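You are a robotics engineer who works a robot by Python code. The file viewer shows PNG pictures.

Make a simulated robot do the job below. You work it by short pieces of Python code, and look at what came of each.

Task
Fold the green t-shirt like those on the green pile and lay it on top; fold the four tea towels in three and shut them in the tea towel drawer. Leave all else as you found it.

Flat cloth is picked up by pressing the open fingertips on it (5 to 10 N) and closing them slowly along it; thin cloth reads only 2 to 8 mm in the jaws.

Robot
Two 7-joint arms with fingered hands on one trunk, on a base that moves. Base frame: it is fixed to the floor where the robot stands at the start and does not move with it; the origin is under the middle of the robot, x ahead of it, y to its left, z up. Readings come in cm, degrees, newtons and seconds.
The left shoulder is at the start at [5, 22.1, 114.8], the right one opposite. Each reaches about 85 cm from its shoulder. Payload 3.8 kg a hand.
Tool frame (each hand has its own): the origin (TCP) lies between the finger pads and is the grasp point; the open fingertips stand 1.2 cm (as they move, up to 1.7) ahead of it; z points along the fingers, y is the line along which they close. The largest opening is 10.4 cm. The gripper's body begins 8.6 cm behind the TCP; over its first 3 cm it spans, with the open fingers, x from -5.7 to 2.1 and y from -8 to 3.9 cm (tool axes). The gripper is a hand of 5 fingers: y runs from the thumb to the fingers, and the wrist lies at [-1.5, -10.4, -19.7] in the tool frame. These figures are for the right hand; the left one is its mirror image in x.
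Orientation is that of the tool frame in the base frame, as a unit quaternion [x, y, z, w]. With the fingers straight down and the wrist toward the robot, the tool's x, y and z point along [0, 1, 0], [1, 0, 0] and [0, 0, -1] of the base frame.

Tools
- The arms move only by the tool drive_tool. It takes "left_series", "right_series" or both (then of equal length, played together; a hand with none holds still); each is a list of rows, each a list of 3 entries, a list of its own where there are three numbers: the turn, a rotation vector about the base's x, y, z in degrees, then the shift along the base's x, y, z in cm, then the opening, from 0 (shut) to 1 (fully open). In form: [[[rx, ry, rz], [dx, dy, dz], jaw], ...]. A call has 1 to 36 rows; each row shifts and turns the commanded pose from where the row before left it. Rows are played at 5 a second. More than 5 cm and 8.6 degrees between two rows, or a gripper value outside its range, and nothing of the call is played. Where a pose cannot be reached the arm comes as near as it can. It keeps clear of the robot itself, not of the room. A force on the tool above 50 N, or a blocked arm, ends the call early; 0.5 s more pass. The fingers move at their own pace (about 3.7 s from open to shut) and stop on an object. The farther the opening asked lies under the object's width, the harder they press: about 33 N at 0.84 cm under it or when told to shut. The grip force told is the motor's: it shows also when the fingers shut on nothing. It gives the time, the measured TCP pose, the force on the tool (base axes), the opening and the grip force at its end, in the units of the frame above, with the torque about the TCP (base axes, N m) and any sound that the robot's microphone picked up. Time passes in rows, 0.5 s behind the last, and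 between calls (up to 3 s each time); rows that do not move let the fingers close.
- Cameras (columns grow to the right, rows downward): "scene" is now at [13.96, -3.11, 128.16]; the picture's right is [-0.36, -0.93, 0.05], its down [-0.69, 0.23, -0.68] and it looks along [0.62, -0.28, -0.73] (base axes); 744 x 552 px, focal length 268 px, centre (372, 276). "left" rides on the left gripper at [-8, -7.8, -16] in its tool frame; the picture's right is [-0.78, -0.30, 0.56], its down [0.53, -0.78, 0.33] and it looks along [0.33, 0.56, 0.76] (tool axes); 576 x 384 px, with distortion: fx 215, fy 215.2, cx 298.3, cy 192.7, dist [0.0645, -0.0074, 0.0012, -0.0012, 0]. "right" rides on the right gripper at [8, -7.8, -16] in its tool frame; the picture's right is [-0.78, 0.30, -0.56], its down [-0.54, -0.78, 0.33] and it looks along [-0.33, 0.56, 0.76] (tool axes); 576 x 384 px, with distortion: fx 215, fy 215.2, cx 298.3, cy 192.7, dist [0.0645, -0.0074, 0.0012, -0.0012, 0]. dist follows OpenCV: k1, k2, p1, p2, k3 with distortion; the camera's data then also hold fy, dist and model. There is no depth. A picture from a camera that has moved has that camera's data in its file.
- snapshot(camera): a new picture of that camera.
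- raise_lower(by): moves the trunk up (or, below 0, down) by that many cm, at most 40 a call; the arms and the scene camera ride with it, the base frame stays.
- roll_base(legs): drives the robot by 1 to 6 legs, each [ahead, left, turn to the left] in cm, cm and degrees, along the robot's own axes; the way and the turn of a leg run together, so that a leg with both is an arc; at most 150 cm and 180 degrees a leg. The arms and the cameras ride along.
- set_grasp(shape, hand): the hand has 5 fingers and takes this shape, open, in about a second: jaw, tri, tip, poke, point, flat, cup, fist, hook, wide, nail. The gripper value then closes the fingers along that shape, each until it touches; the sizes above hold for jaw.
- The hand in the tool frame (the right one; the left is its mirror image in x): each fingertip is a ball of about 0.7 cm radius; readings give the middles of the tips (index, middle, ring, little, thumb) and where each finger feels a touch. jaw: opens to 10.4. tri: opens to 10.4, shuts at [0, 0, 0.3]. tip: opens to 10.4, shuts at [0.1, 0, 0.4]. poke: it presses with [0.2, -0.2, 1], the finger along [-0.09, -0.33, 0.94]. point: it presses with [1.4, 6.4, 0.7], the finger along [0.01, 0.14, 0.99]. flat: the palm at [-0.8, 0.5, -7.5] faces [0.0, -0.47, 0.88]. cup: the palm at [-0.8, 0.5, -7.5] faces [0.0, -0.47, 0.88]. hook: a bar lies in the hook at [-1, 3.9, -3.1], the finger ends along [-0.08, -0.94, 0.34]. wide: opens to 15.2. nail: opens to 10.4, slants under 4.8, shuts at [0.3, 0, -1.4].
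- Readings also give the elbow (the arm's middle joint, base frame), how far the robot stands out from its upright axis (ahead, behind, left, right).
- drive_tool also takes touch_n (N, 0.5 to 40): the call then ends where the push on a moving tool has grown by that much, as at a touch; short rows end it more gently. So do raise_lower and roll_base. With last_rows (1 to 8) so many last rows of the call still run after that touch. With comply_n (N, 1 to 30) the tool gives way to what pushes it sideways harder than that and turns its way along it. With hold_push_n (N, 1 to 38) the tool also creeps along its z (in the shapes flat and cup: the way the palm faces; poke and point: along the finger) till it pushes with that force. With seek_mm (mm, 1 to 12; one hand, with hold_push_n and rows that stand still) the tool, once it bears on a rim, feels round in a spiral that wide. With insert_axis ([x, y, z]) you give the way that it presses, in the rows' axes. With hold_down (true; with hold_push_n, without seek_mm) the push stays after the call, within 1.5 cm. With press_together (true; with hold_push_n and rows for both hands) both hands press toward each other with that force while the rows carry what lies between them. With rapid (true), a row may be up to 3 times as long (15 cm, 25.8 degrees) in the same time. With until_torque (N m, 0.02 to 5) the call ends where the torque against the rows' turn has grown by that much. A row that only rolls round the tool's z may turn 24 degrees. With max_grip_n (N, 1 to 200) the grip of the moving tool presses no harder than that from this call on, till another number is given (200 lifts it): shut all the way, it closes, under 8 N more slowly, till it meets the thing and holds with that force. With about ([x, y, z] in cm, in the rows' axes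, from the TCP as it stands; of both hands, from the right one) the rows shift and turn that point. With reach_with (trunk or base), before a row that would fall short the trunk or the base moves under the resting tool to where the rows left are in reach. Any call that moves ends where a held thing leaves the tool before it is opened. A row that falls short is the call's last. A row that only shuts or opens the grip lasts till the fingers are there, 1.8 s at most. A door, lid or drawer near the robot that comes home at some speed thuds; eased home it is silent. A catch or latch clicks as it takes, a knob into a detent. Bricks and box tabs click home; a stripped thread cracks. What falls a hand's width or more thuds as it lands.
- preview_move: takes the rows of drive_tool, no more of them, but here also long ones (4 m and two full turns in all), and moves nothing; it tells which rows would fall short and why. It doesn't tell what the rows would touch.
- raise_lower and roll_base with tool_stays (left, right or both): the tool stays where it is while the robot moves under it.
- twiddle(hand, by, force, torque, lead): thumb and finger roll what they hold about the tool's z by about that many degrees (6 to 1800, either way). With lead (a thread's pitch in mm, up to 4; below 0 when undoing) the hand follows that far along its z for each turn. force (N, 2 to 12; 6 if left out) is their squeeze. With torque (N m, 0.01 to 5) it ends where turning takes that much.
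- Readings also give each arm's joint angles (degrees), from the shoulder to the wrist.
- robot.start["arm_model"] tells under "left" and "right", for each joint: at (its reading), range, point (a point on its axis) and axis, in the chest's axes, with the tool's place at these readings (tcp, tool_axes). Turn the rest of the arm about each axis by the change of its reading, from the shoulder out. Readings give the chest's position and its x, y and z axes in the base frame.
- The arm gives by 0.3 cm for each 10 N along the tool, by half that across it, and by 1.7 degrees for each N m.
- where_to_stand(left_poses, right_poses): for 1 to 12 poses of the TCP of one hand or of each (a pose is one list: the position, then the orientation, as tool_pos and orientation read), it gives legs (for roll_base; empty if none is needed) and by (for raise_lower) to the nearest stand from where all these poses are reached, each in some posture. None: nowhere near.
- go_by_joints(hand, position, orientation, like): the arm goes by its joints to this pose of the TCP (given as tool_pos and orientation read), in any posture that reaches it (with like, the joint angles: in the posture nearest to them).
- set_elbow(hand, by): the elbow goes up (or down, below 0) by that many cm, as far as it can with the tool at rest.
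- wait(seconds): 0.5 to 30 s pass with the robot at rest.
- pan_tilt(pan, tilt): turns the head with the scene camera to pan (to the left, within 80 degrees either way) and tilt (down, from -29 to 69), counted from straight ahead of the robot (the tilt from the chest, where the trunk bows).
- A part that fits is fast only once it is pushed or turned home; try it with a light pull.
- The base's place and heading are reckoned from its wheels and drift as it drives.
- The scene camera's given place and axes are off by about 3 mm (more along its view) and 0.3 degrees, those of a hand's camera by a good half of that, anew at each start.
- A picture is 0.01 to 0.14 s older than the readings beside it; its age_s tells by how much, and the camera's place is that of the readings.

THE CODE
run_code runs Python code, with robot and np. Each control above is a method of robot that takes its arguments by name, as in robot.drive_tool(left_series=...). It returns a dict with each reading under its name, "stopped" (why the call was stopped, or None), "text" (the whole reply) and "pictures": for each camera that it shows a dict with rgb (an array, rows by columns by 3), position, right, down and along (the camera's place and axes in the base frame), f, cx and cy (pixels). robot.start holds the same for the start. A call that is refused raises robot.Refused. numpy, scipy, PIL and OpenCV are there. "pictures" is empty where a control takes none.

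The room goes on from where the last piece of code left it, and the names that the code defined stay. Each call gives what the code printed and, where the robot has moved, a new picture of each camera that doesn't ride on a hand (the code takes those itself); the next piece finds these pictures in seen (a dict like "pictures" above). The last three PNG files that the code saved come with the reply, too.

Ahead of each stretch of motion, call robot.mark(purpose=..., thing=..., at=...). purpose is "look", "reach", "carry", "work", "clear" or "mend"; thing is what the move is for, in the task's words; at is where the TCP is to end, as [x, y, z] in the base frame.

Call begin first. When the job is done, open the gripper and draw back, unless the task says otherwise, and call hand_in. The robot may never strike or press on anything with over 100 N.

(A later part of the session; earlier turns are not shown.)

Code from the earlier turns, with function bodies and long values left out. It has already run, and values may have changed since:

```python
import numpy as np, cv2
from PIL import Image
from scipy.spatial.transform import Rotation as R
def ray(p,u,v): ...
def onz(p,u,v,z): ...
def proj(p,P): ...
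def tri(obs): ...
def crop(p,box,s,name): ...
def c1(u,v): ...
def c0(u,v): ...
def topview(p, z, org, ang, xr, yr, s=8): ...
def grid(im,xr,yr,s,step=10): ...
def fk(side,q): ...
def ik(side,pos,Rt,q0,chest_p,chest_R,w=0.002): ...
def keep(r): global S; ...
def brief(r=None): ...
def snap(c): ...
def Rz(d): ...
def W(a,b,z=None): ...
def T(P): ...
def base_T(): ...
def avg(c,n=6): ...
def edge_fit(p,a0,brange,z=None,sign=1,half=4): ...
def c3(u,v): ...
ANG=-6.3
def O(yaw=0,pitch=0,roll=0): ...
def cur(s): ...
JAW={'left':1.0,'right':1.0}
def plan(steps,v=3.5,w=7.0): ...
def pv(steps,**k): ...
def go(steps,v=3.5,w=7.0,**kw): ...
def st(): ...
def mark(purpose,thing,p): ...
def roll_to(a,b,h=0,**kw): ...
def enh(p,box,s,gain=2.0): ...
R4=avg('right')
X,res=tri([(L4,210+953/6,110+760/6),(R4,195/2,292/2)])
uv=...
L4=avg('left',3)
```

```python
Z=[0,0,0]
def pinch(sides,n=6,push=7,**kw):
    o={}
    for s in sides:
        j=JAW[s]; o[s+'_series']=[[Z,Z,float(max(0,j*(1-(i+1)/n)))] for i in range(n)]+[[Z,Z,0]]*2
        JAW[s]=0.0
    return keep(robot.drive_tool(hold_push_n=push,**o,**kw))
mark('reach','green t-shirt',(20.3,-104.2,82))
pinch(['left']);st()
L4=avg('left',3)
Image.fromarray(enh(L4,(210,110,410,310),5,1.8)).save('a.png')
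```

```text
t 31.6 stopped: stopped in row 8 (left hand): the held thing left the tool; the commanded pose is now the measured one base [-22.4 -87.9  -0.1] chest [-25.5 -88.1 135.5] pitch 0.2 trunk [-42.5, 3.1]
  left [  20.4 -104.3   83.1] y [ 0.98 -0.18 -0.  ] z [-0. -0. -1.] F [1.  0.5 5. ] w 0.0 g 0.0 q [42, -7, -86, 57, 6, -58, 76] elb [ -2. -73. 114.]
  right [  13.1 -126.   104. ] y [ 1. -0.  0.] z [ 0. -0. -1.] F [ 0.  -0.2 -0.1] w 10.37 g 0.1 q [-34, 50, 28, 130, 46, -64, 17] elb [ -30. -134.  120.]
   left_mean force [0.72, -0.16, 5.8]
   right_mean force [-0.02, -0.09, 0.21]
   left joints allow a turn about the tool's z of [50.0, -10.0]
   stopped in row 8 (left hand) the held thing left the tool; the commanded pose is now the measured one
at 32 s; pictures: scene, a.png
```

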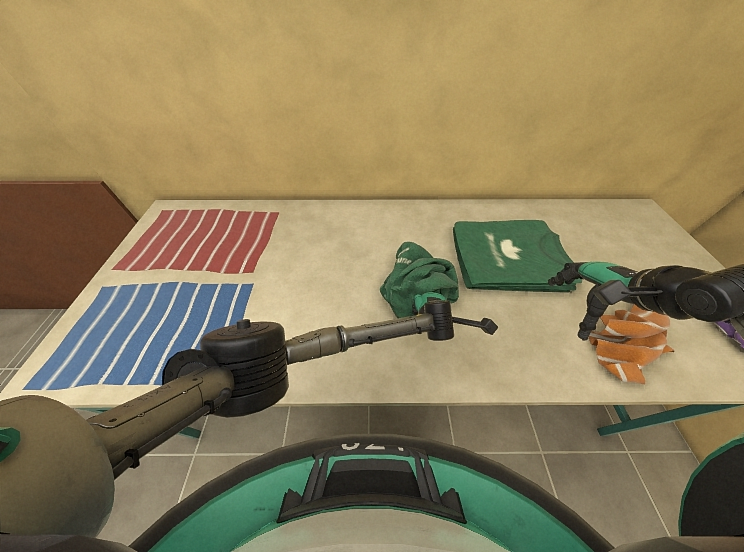

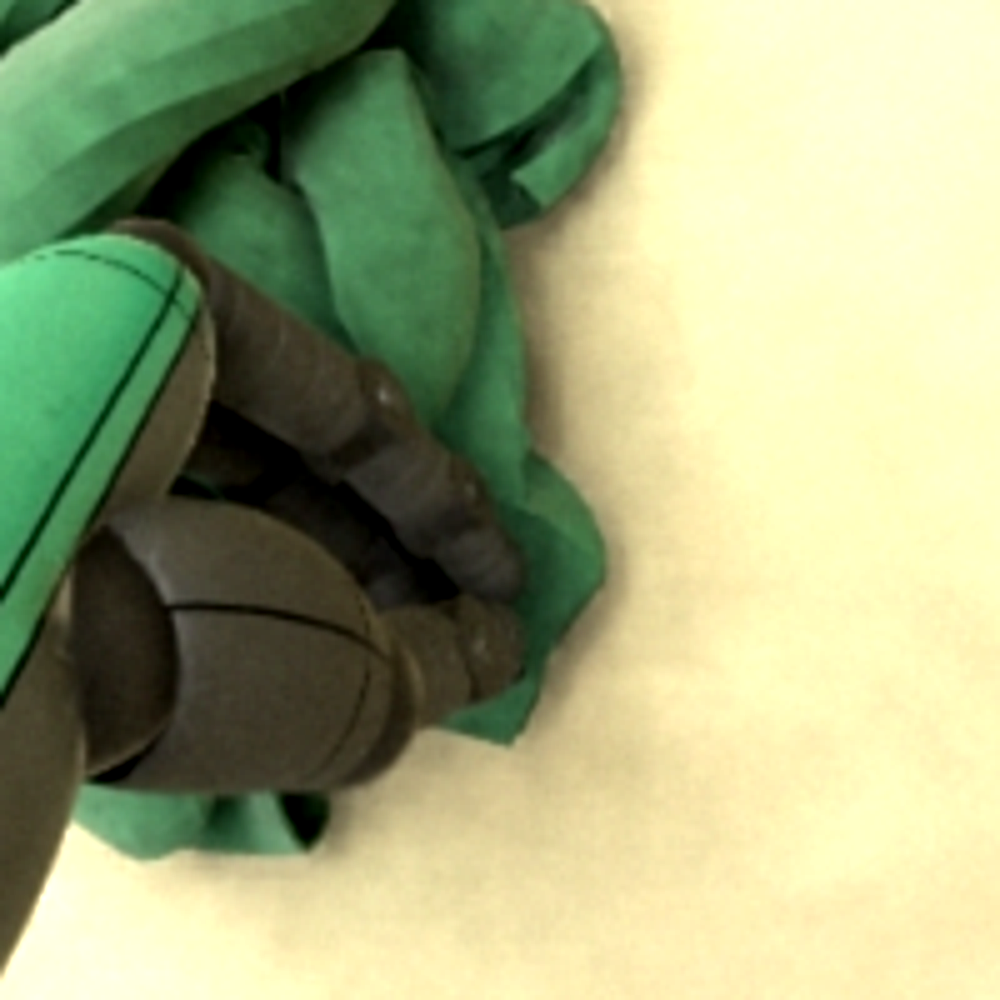

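```python
for uv in [(510,745),(605,560),(530,450),(440,728),(480,300),(430,430)]:
    print(uv,T(onz(L4,210+uv[0]/5,110+uv[1]/5,82)).round(1))
mark('mend','green t-shirt',(22.3,-104.6,83))
go([dict(l=((20.6,-104.4,84.6),None,0.0),n=2),dict(l=((22.3,-104.6,84.6),O(-18),0.45),n=9)])
go([dict(l=((22.3,-104.6,80.5),None,None),v=0.4)],touch_n=7);st()
L4=avg('left',3)
Image.fromarray(enh(L4,(210,110,410,310),5,1.8)).save('a.png')
```

```text
(510, 745) [  18.5 -103.2   82. ]
(605, 560) [  20.  -106.6   82. ]
(530, 450) [  22.8 -106.6   82. ]
(440, 728) [  19.6 -102.2   82. ]
(480, 300) [  26.6 -107.6   82. ]
(430, 430) [  24.9 -105.1   82. ]
STOPPED stopped in row 6 (left hand): the force on the tool changed by as much as was asked; the commanded pose now lies on the row's line, as far along as the tool got
t 36.1 stopped: stopped in row 6 (left hand): the force on the tool changed by as much as was asked; the commanded pose now lies on the row's line, as far along as the tool got base [-22.4 -87.9  -0.1] chest [-25.6 -88.1 135.5] pitch 0.2 trunk [-42.5, 3.1]
  left [  22.3 -104.8   83.4] y [ 0.95 -0.31  0.01] z [ 0.01 -0.   -1.  ] F [-0.8  0.4  3.6] w 4.56 g 0.1 q [44, -8, -85, 53, 10, -51, 66] elb [ -2. -73. 115.]
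  right [  13.1 -126.   104. ] y [ 1. -0.  0.] z [ 0. -0. -1.] F [-0.   0.1  0.1] w 10.37 g 0.0 q [-34, 50, 28, 130, 46, -64, 17] elb [ -29. -134.  120.]
   left joints allow a turn about the tool's z of [40.0, -20.0]
   stopped in row 6 (left hand) the force on the tool changed by as much as was asked; the commanded pose now lies on the row's line, as far along as the tool got
at 36 s; pictures: scene, a.png
```

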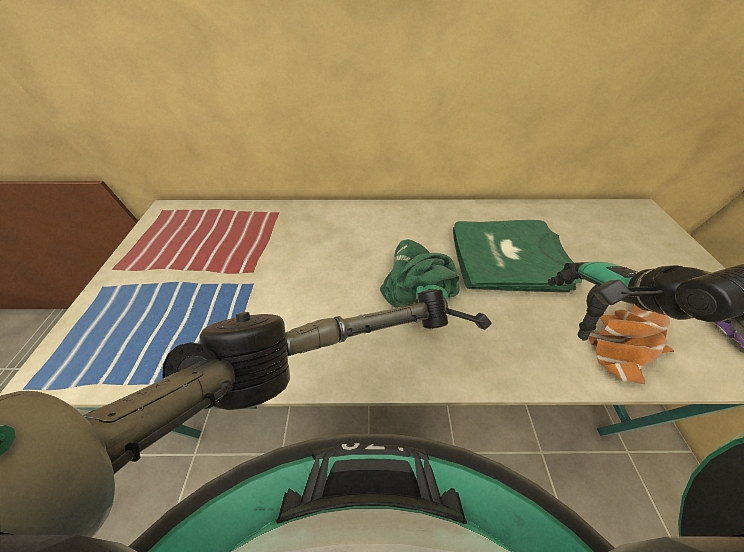

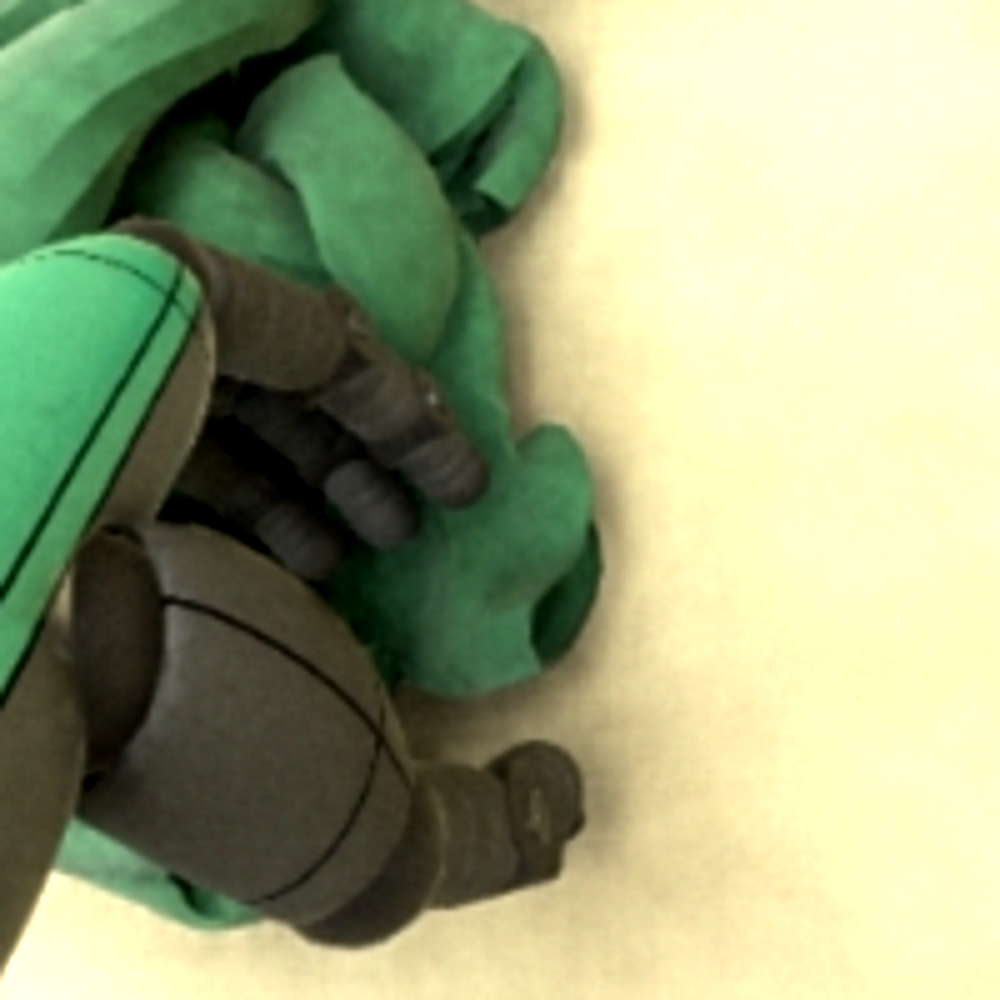

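```python
R4=avg('right')
uv=proj(R4,W(22,-104,83))[0].astype(int);print(uv)
Image.fromarray(enh(R4,(uv[0]-60,uv[1]-50,uv[0]+60,uv[1]+50),9,1.8)).save('b.png')
print(S['left_fingertips'])
```

```text
[116 136]
[[-0.69, 3.0, 0.41], [1.06, 3.08, 0.42], [2.67, 3.07, -0.05], [4.31, 3.29, -1.16], [-0.04, -3.15, 0.33]]
at 36 s; pictures: b.png
```

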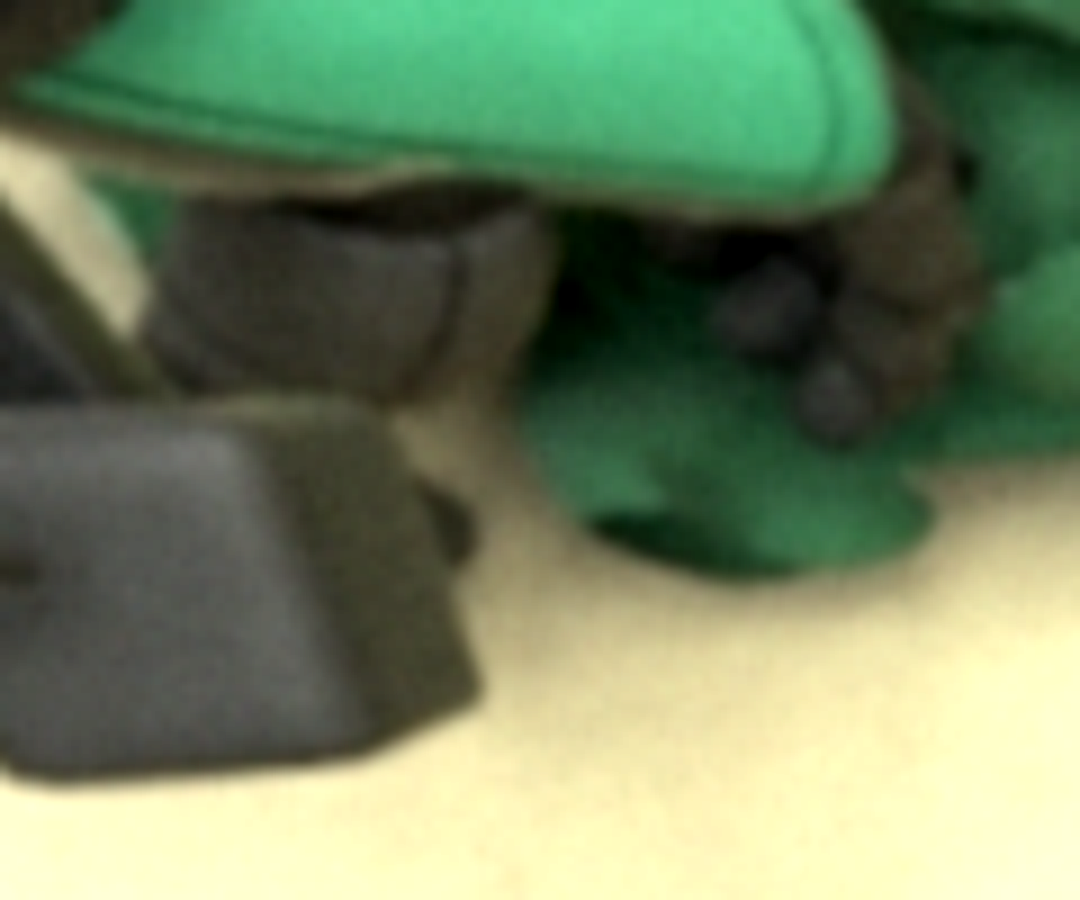

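```python
for a,b in [((540,668),(590,522)),((533,608),(665,505)),((560,425),(935,510)),((455,470),(838,400))]:
    X,res=tri([(L4,210+a[0]/5,110+a[1]/5),(R4,56+b[0]/9,86+b[1]/9)]);print(T(X).round(1),np.round(res,2))
def tips(s):
    p,Rm=cur(s); return (Rm@np.array(S[s+'_fingertips']).T).T+p
print(tips('left').round(1))
```

```text
[  24.4 -102.8   76. ] [0.15 0.15]
[  24.4 -104.2   78.4] [0.2 0.2]
[  26.4 -107.7   79.7] [0.33 0.33]
[  27.3 -105.3   80.1] [0.19 0.19]
[[  24.9 -106.3   83. ]
 [  25.5 -104.7   83. ]
 [  26.  -103.2   83.5]
 [  26.7 -101.7   84.6]
 [  19.3 -103.8   83.1]]
at 36 s; pictures: none, as the robot has not moved
```

```python
def tilt_about(s,pivot_tool,deg):
    p,Rm=cur(s); piv=p+Rm@np.array(pivot_tool)
    Rn=Rm@R.from_euler('x',deg,degrees=True).as_matrix()
    return piv-Rn@np.array(pivot_tool),Rn
p,Rn=tilt_about('left',[0,3.05,0.42],-16)
print(p,Rn[:,1],Rn[:,2], (Rn@np.array(S['left_fingertips']).T).T+p)
assert Rn[2,1]>0
mark('mend','green t-shirt',p)
go([dict(l=(p,Rn,None),n=8)],touch_n=3);st();print(tips('left').round(1))
```

```text
[  22.2872075  -104.75964145   82.56308663] [ 0.91166276 -0.2973891   0.28360314] [ 0.2701987  -0.08617775 -0.95894007] [[  24.91934041 -106.34323443   83.01949613]
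 [  25.53680797 -104.70388382   83.03572591]
 [  25.8991839  -103.12952316   83.48647218]
 [  26.30760365 -101.53988246   84.61622248]
 [  19.49225064 -103.88933882   81.35321496]]
STOPPED stopped in row 4 (left hand): the force on the tool changed by as much as was asked; the commanded pose now lies on the row's line, as far along as the tool got
t 37.5 stopped: stopped in row 4 (left hand): the force on the tool changed by as much as was asked; the commanded pose now lies on the row's line, as far along as the tool got base [-22.4 -87.9  -0.1] chest [-25.6 -88.2 135.5] pitch 0.2 trunk [-42.5, 3.1]
  left [  22.2 -104.8   83.3] y [ 0.95 -0.31  0.06] z [ 0.06 -0.02 -1.  ] F [-0.8 -0.3  1.9] w 4.66 g 0.0 q [43, -6, -86, 55, 5, -50, 70] elb [ -2. -72. 115.]
  right [  13.1 -126.   104. ] y [ 1. -0.  0.] z [ 0. -0. -1.] F [0.2 0.1 0.2] w 10.37 g 0.0 q [-34, 50, 28, 130, 46, -64, 17] elb [ -29. -134.  120.]
   left joints allow a turn about the tool's z of [40.0, -20.0]
   stopped in row 4 (left hand) the force on the tool changed by as much as was asked; the commanded pose now lies on the row's line, as far along as the tool got
[[  25.  -106.2   83.1]
 [  25.5 -104.7   83.1]
 [  26.1 -103.    83.4]
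 [  26.6 -101.7   84.7]
 [  19.2 -103.8   82.7]]
at 37 s; pictures: scene
```

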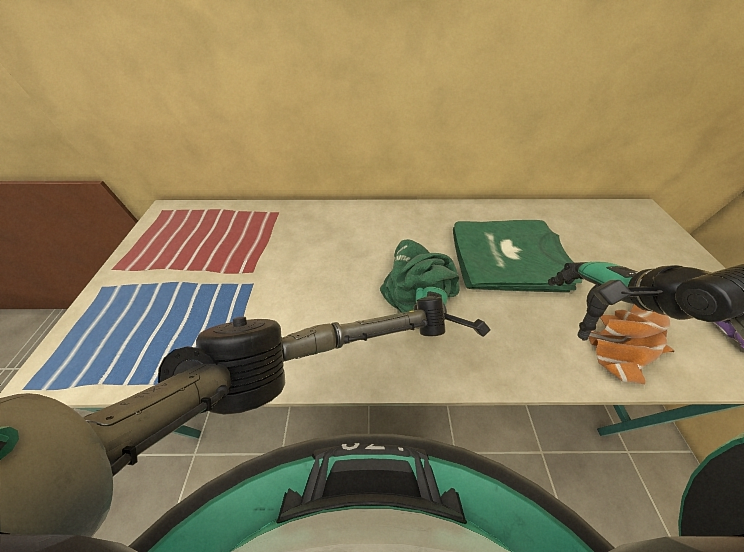

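```python
print([l for l in S['text'].split('\n') if 'touch' in l or 'feel' in l])
go([dict(l=(None,None,None),n=3)],hold_push_n=9);st();print(tips('left').round(1))
pinch(['left'],n=9,push=9);st();print(tips('left').round(1))
L4=avg('left',3)
Image.fromarray(enh(L4,(210,110,410,310),5,1.8)).save('a.png')
```

```text
[]
t 38.3 stopped: None base [-22.4 -87.9  -0.1] chest [-25.6 -88.1 135.6] pitch 0.1 trunk [-42.5, 3.1]
  left [  22.3 -104.8   83.2] y [ 0.95 -0.31  0.06] z [ 0.06 -0.02 -1.  ] F [-1.   0.9  8.8] w 4.68 g 0.1 q [43, -7, -86, 55, 5, -50, 70] elb [ -2. -72. 115.]
  right [  13.  -126.   104.1] y [ 1. -0.  0.] z [ 0. -0. -1.] F [0.1 0.3 0.3] w 10.37 g 0.0 q [-34, 50, 28, 130, 46, -64, 17] elb [ -30. -134.  120.]
   left_mean force [-0.84, 0.65, 6.35]
   left_touch [None, None, None, None, [-0.44, -3.5, 1.28]]
   right_mean force [0.03, 0.19, 0.03]
   left joints allow a turn about the tool's z of [40.0, -20.0]
[[  24.9 -106.3   83. ]
 [  25.6 -104.7   83. ]
 [  26.  -103.1   83.5]
 [  26.6 -101.7   84.6]
 [  19.3 -103.8   82.7]]
t 42.2 stopped: None base [-22.4 -87.9  -0.1] chest [-25.7 -88.2 135.5] pitch 0.1 trunk [-42.5, 3.1]
  left [  22.3 -104.9   83.2] y [ 0.95 -0.31  0.07] z [ 0.07 -0.02 -1.  ] F [ 0.2  2.2 11.6] w 0.69 g 32.9 q [43, -7, -86, 54, 4, -50, 70] elb [ -2. -72. 115.]
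  right [  12.9 -126.   104. ] y [ 1. -0.  0.] z [ 0. -0. -1.] F [ 0.2  0.2 -0.2] w 10.37 g 0.0 q [-34, 50, 28, 130, 46, -64, 17] elb [ -30. -134.  120.]
   left_mean force [0.77, 0.29, 8.8]
   right_mean force [0.01, 0.15, -0.13]
   left joints allow a turn about the tool's z of [40.0, -20.0]
[[  23.3 -105.7   82.9]
 [  23.6 -104.    83.1]
 [  23.8 -102.6   83.3]
 [  24.3 -101.1   84.5]
 [  22.7 -104.9   83.6]]
at 42 s; pictures: scene, a.png
```

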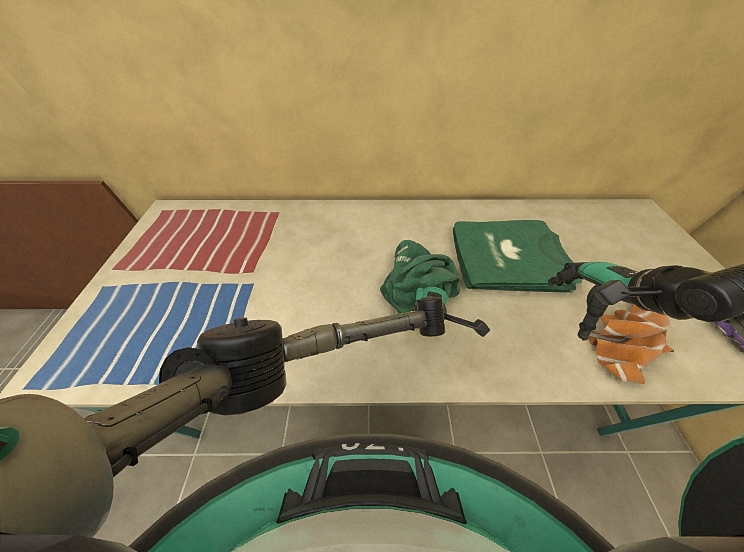

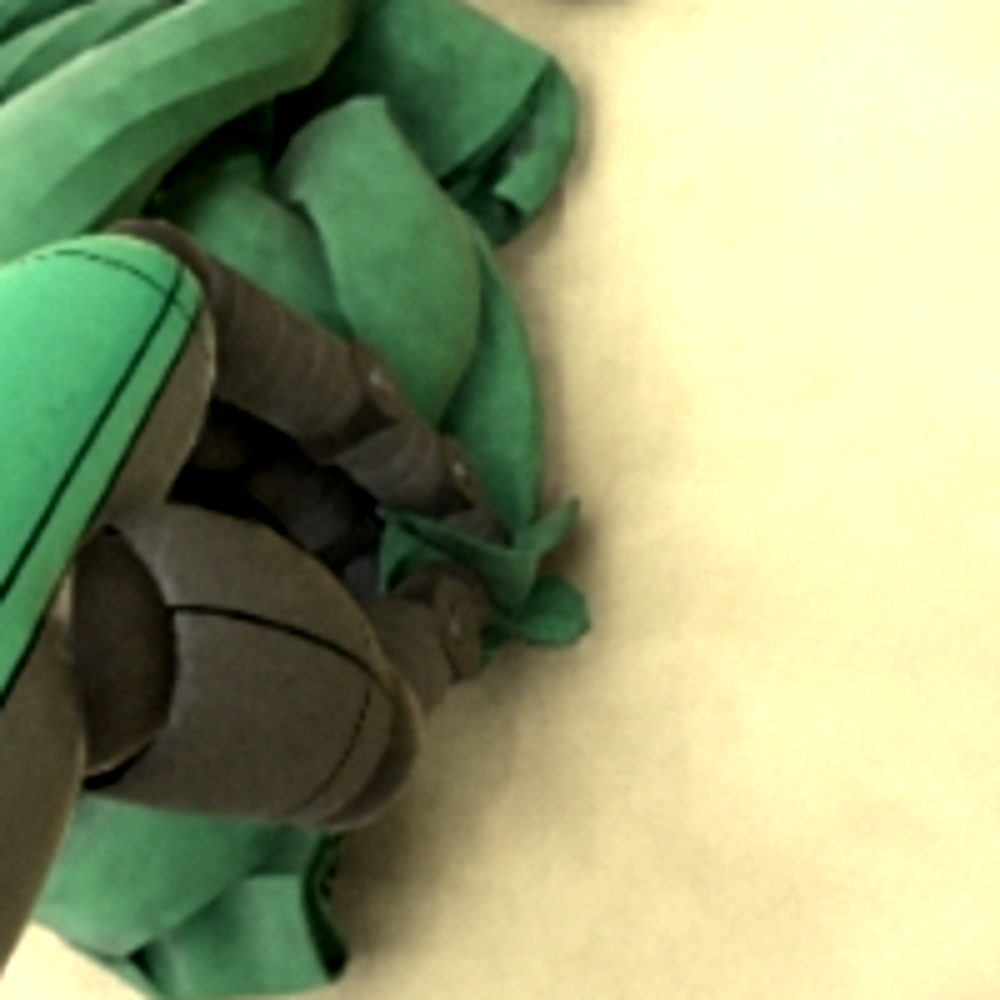

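```python
ZT=81.7
steps=[dict(l=((22.5,-104,90),O(-18,4),0),v=1.8),dict(l=((24,-95,120),O(-25,15),0),r=((14,-124,104),None,None),v=3),dict(l=((24,-86,162),O(-30,45),0),v=3)]
pv(steps)
mark('work','green t-shirt',(24,-86,162))
go(steps);st()
keep(robot.pan_tilt(pan=0,tilt=28))
```

```text
30 rows: every row is in reach
left fingertips at the last pose, as now bent (base frame): [[81.3, -99.5, 161.8], [81.9, -97.8, 162.3], [82.1, -96.4, 162.7], [82.0, -95.1, 164.3], [80.7, -98.5, 161.9]]
right fingertips at the last pose, as now bent (base frame): [[72.4, -135.3, 103.7], [72.3, -137.0, 103.6], [72.1, -138.7, 104.0], [71.7, -140.2, 105.9], [60.7, -134.6, 103.7]]
t 49.6 stopped: None base [-22.4 -87.9  -0.1] chest [-25.5 -88.2 135.6] pitch 0.2 trunk [-42.5, 3.1]
  left [ 23.9 -85.8 161.6] y [ 0.62 -0.5   0.6 ] z [ 0.7   0.01 -0.71] F [ 0.4 -0.1 -1.6] w 0.22 g 32.8 q [105, 20, -42, 99, 45, -94, 21] elb [  5. -58. 145.]
  right [  14.1 -124.   103.9] y [ 1. -0.  0.] z [ 0. -0. -1.] F [ 0.1 -0.1  0. ] w 10.37 g 0.0 q [-30, 52, 22, 130, 43, -65, 21] elb [ -28. -134.  119.]
   left joints allow a turn about the tool's z of [110.0, -140.0]
   right joints allow a turn about the tool's z of [70.0, -210.0]
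at 51 s; pictures: scene
```

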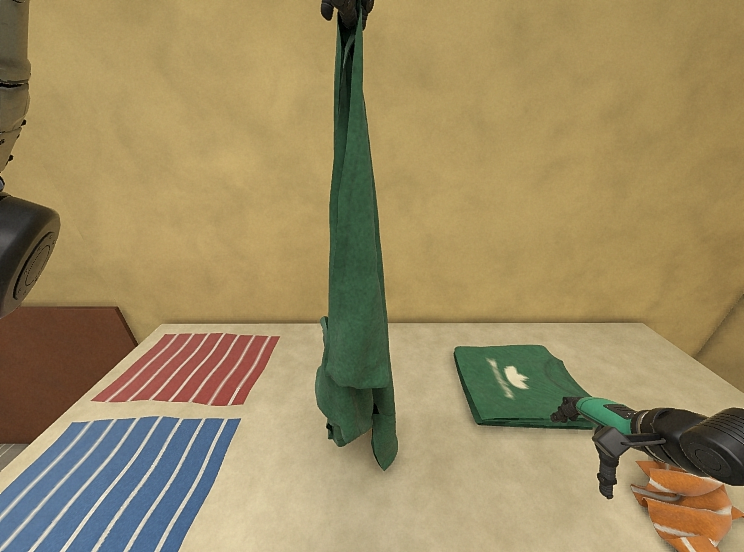

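```python
P5=avg('scene');L5=avg('left');R5=avg('right')
a=enh(P5,(290,0,430,250),5,1.8);b=enh(P5,(290,240,430,490),5,1.8)
Image.fromarray(np.hstack([a,b])).save('a.png')
Image.fromarray(np.vstack([L5['rgb'],R5['rgb']])).resize((1152,1536),Image.LANCZOS).save('b.png')
def ona(p,u,v,a):
    o,d=ray(p,u,v); o=T(o); d=Rz(-ANG)@d; return o+d*(a-o[0])/d[0]
for uv in [(384,471),(340,446),(360,388),(324,318),(317,385)]: print(uv,ona(P5,*uv,24).round(1))
```

```text
(384, 471) [ 24.  -91.4  74. ]
(340, 446) [ 24.  -80.6  85.3]
(360, 388) [ 24.  -85.8 105.7]
(324, 318) [ 24.  -80.  123.4]
(317, 385) [ 24.  -77.1 106.6]
at 53 s; pictures: a.png, b.png
```

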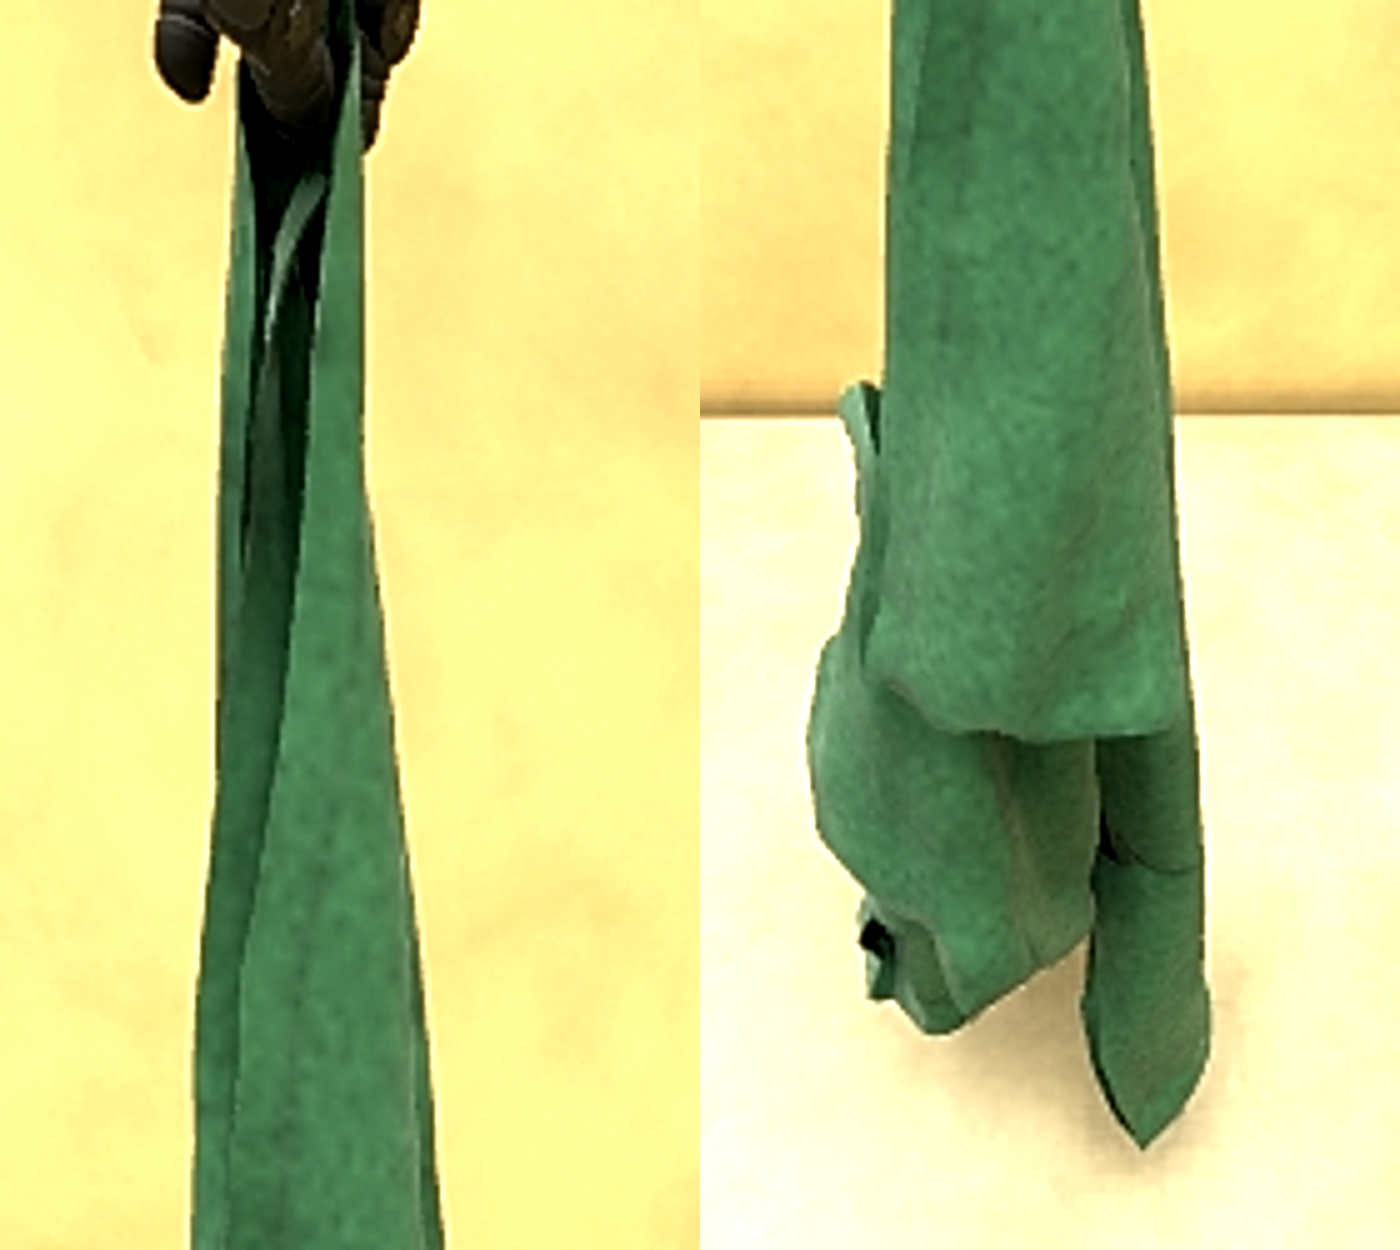

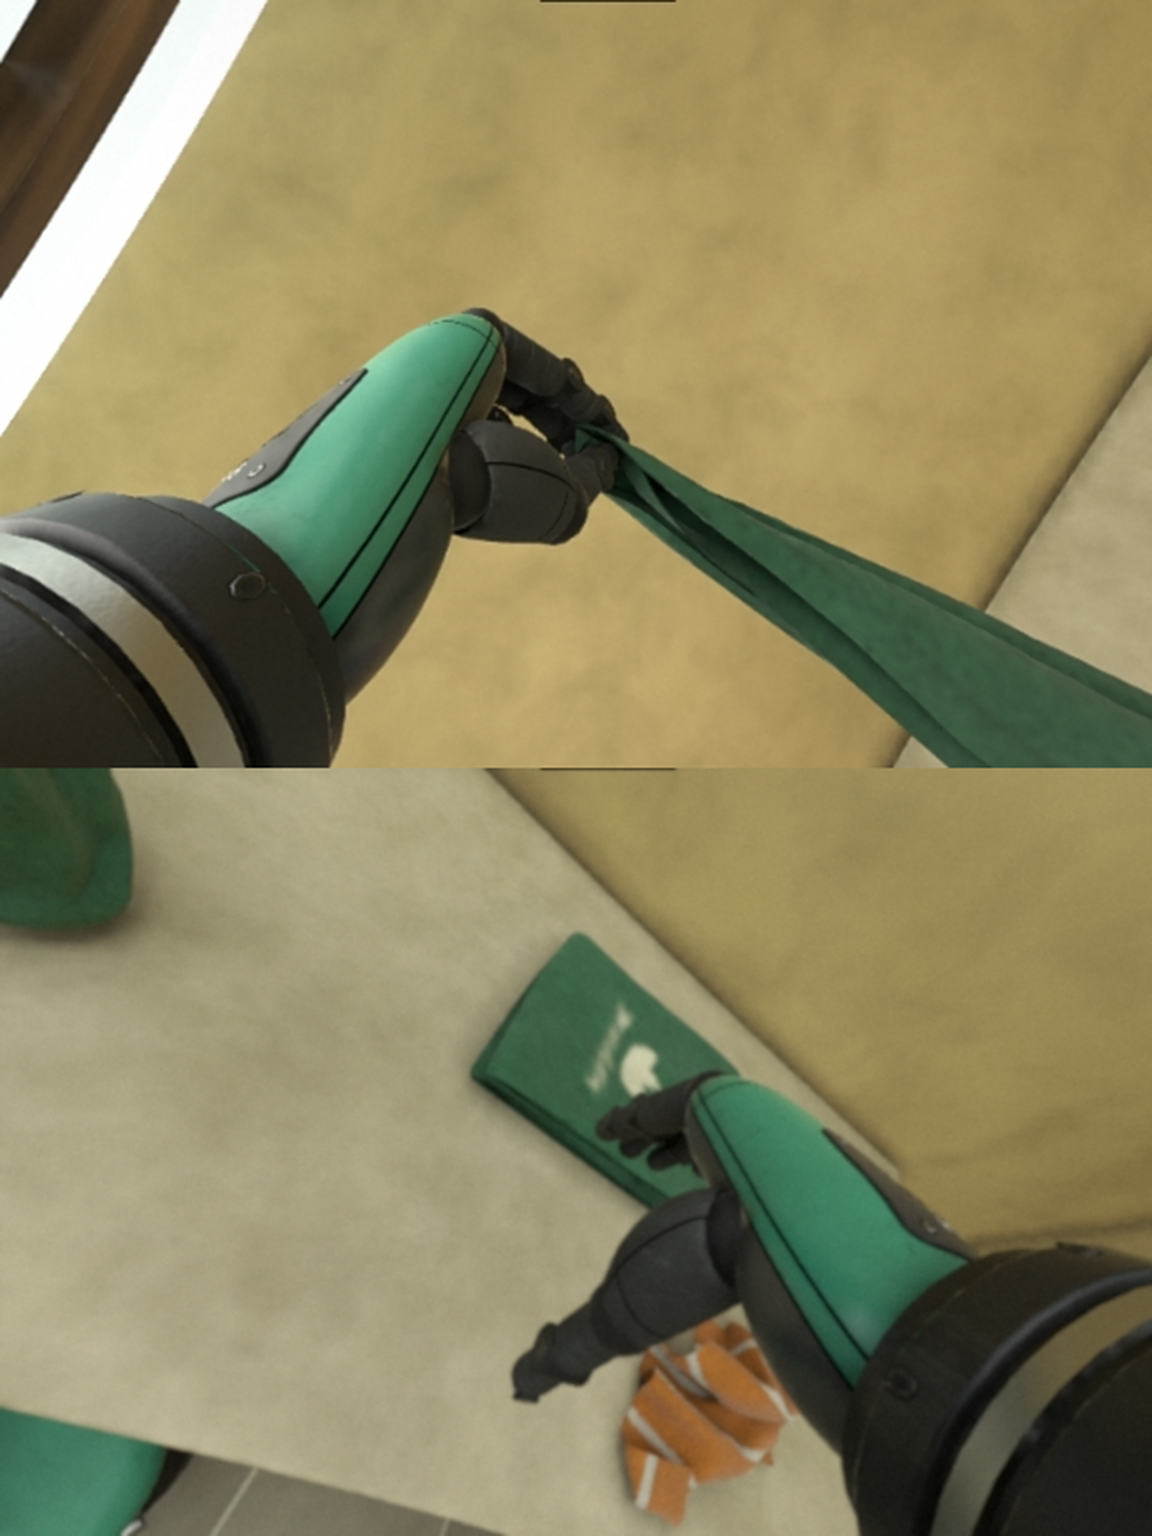

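```python
steps=[dict(l=((22,-84,169),O(55,45),0),r=((10,-118,108),O(20,20),None))]
pv(steps,w=5)
mark('work','green t-shirt',(22,-84,169))
go(steps,w=5);st()
keep(robot.wait(seconds=1.0))
P5=avg('scene');L5=avg('left');R5=avg('right')
a=enh(P5,(290,0,430,250),5,1.8);b=enh(P5,(290,240,430,490),5,1.8)
Image.fromarray(np.hstack([a,b])).save('a.png')
Image.fromarray(np.vstack([L5['rgb'],R5['rgb']])).resize((1152,1536),Image.LANCZOS).save('b.png')
```

```text
18 rows: right hand would fall short: row 15, 16, 17, 18 (row 15: joint 4 at its end (1 is at the shoulder); short by 0.4 cm and 1.0 degrees; the last pose is in reach with the trunk moved by -30.0 cm; with reach_with the robot looks for a place from which the rows are in reach)
left fingertips at the last pose, as now bent (base frame): [[80.0, -95.9, 169.6], [78.9, -95.0, 168.5], [77.5, -94.4, 167.6], [76.0, -93.1, 167.7], [78.8, -96.0, 169.4]]
right fingertips at the last pose, as now bent (base frame): [[68.4, -126.8, 109.6], [68.9, -128.4, 109.7], [69.1, -130.1, 110.3], [68.6, -131.5, 112.2], [57.8, -130.3, 106.0]]
t 56.8 stopped: None base [-22.4 -87.9  -0.1] chest [-25.5 -88.2 135.5] pitch 0.2 trunk [-42.5, 3.1]
  left [ 22.3 -84.4 167.8] y [0.54 0.65 0.53] z [ 0.71 -0.   -0.71] F [ 0.7  0.3 -1.7] w 0.17 g 32.8 q [135, 11, -70, 77, 45, -115, 90] elb [ -1. -63. 157.]
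  right [  10.9 -119.2  107.2] y [0.92 0.28 0.27] z [ 0.28 -0.01 -0.96] F [-0.1 -0.2 -0.4] w 10.37 g 0.0 q [-48, 41, 33, 144, 46, -47, 1] elb [ -36. -131.  120.]
   right hand out of reach, approached as far as the arm can row 15 (row 15: joint 4 at its end (1 is at the shoulder); short by 0.4 cm and 1.0 degrees)
   left joints allow a turn about the tool's z of [160.0, -50.0]
   right joints allow a turn about the tool's z of [0.0, -240.0]
at 58 s; pictures: scene, a.png, b.png
```

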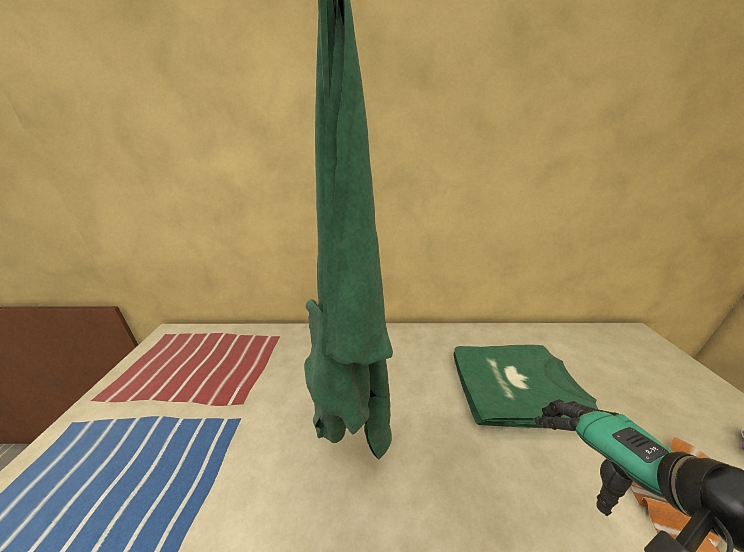

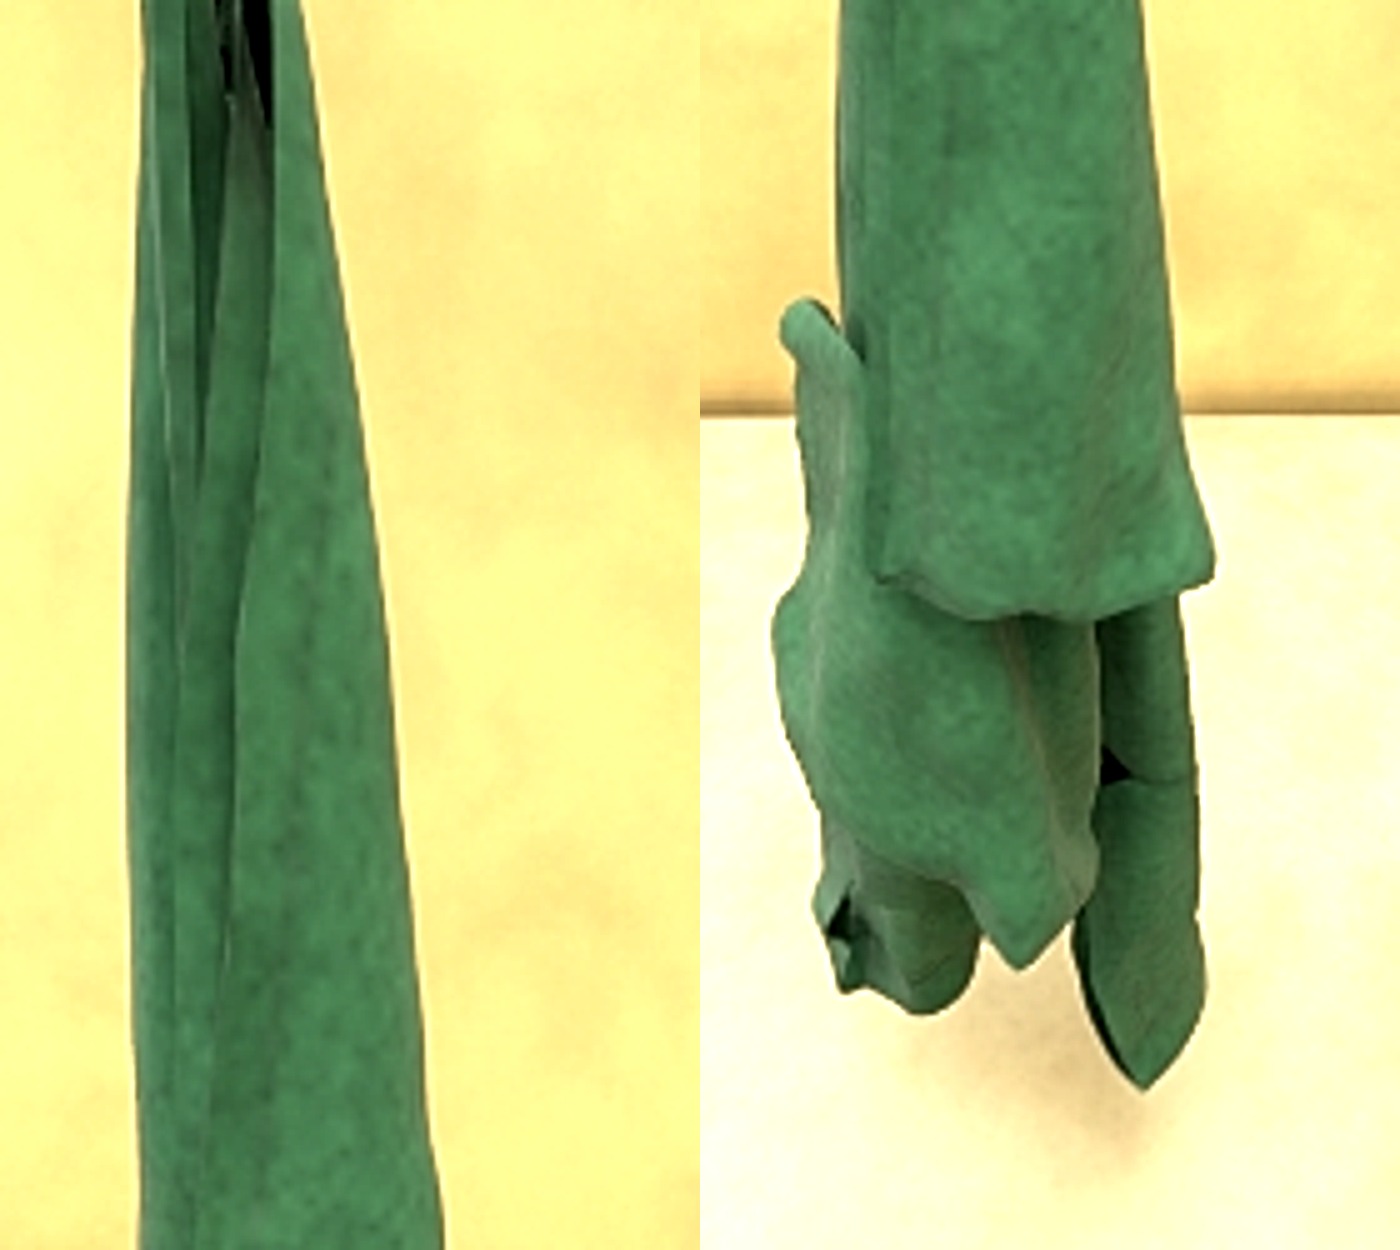

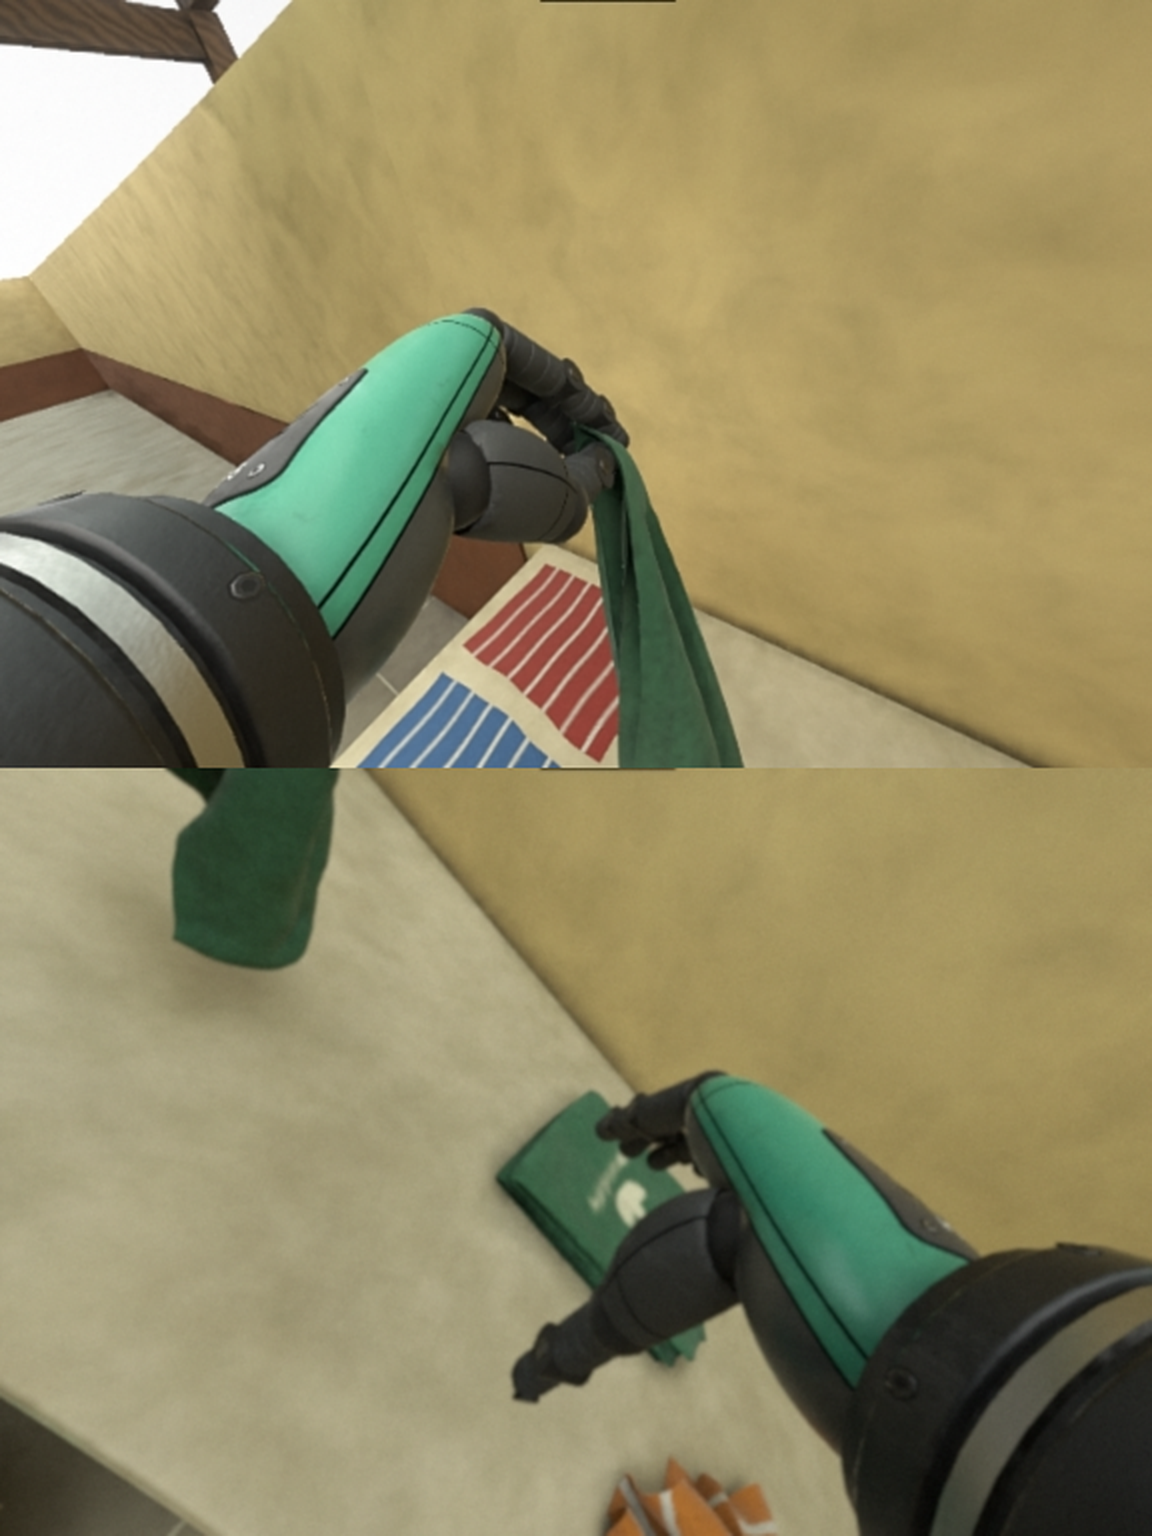

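```python
robot.mark(purpose='look',thing='green t-shirt',at=S['left_tool_pos'])
keep(robot.pan_tilt(pan=38,tilt=33)); PA=avg('scene',8)
keep(robot.pan_tilt(pan=-30,tilt=33)); PB=avg('scene',8)
print(T(PA['position']),T(PB['position']),T(P5['position']))
def virt(p,target,f=1500,w=700,h=1000,up=np.array([0,0,1.])):
    "re-render the picture as a long-lens view from the same place toward target (table frame)"
    o=np.array(p['position'],float); al=W(*target)-o; al/=np.linalg.norm(al)
    rt=np.cross(al,up); rt/=np.linalg.norm(rt); dn=np.cross(al,rt)
    u,v=np.meshgrid(np.arange(w)+.5,np.arange(h)+.5)
    D=al+((u-w/2)/f)[...,None]*rt+((v-h/2)/f)[...,None]*dn
    uv=proj(p,o+50*D.reshape(-1,3)).reshape(h,w,2).astype(np.float32)
    im=cv2.remap(p['rgb'],uv[...,0]-.5,uv[...,1]-.5,cv2.INTER_CUBIC)
    return dict(rgb=im,position=o,right=rt,down=dn,along=al,f=f,cx=w/2,cy=h/2)
def br(im,g=1.8): return np.clip((im.astype(float)-15)*g,0,255).astype(np.uint8)
VA=virt(PA,(21,-83,112),w=600);VB=virt(PB,(21,-83,112),w=600);VC=virt(P5,(21,-83,112),w=600)
Image.fromarray(br(np.hstack([VA['rgb'],VC['rgb'],VB['rgb']]))).save('a.png')
```

```text
[-15.43908455 -82.71385898 150.99      ] [-14.76359441 -92.6597985  150.99      ] [-13.35357371 -88.20818738 151.74      ]
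at 61 s; pictures: scene, a.png
```

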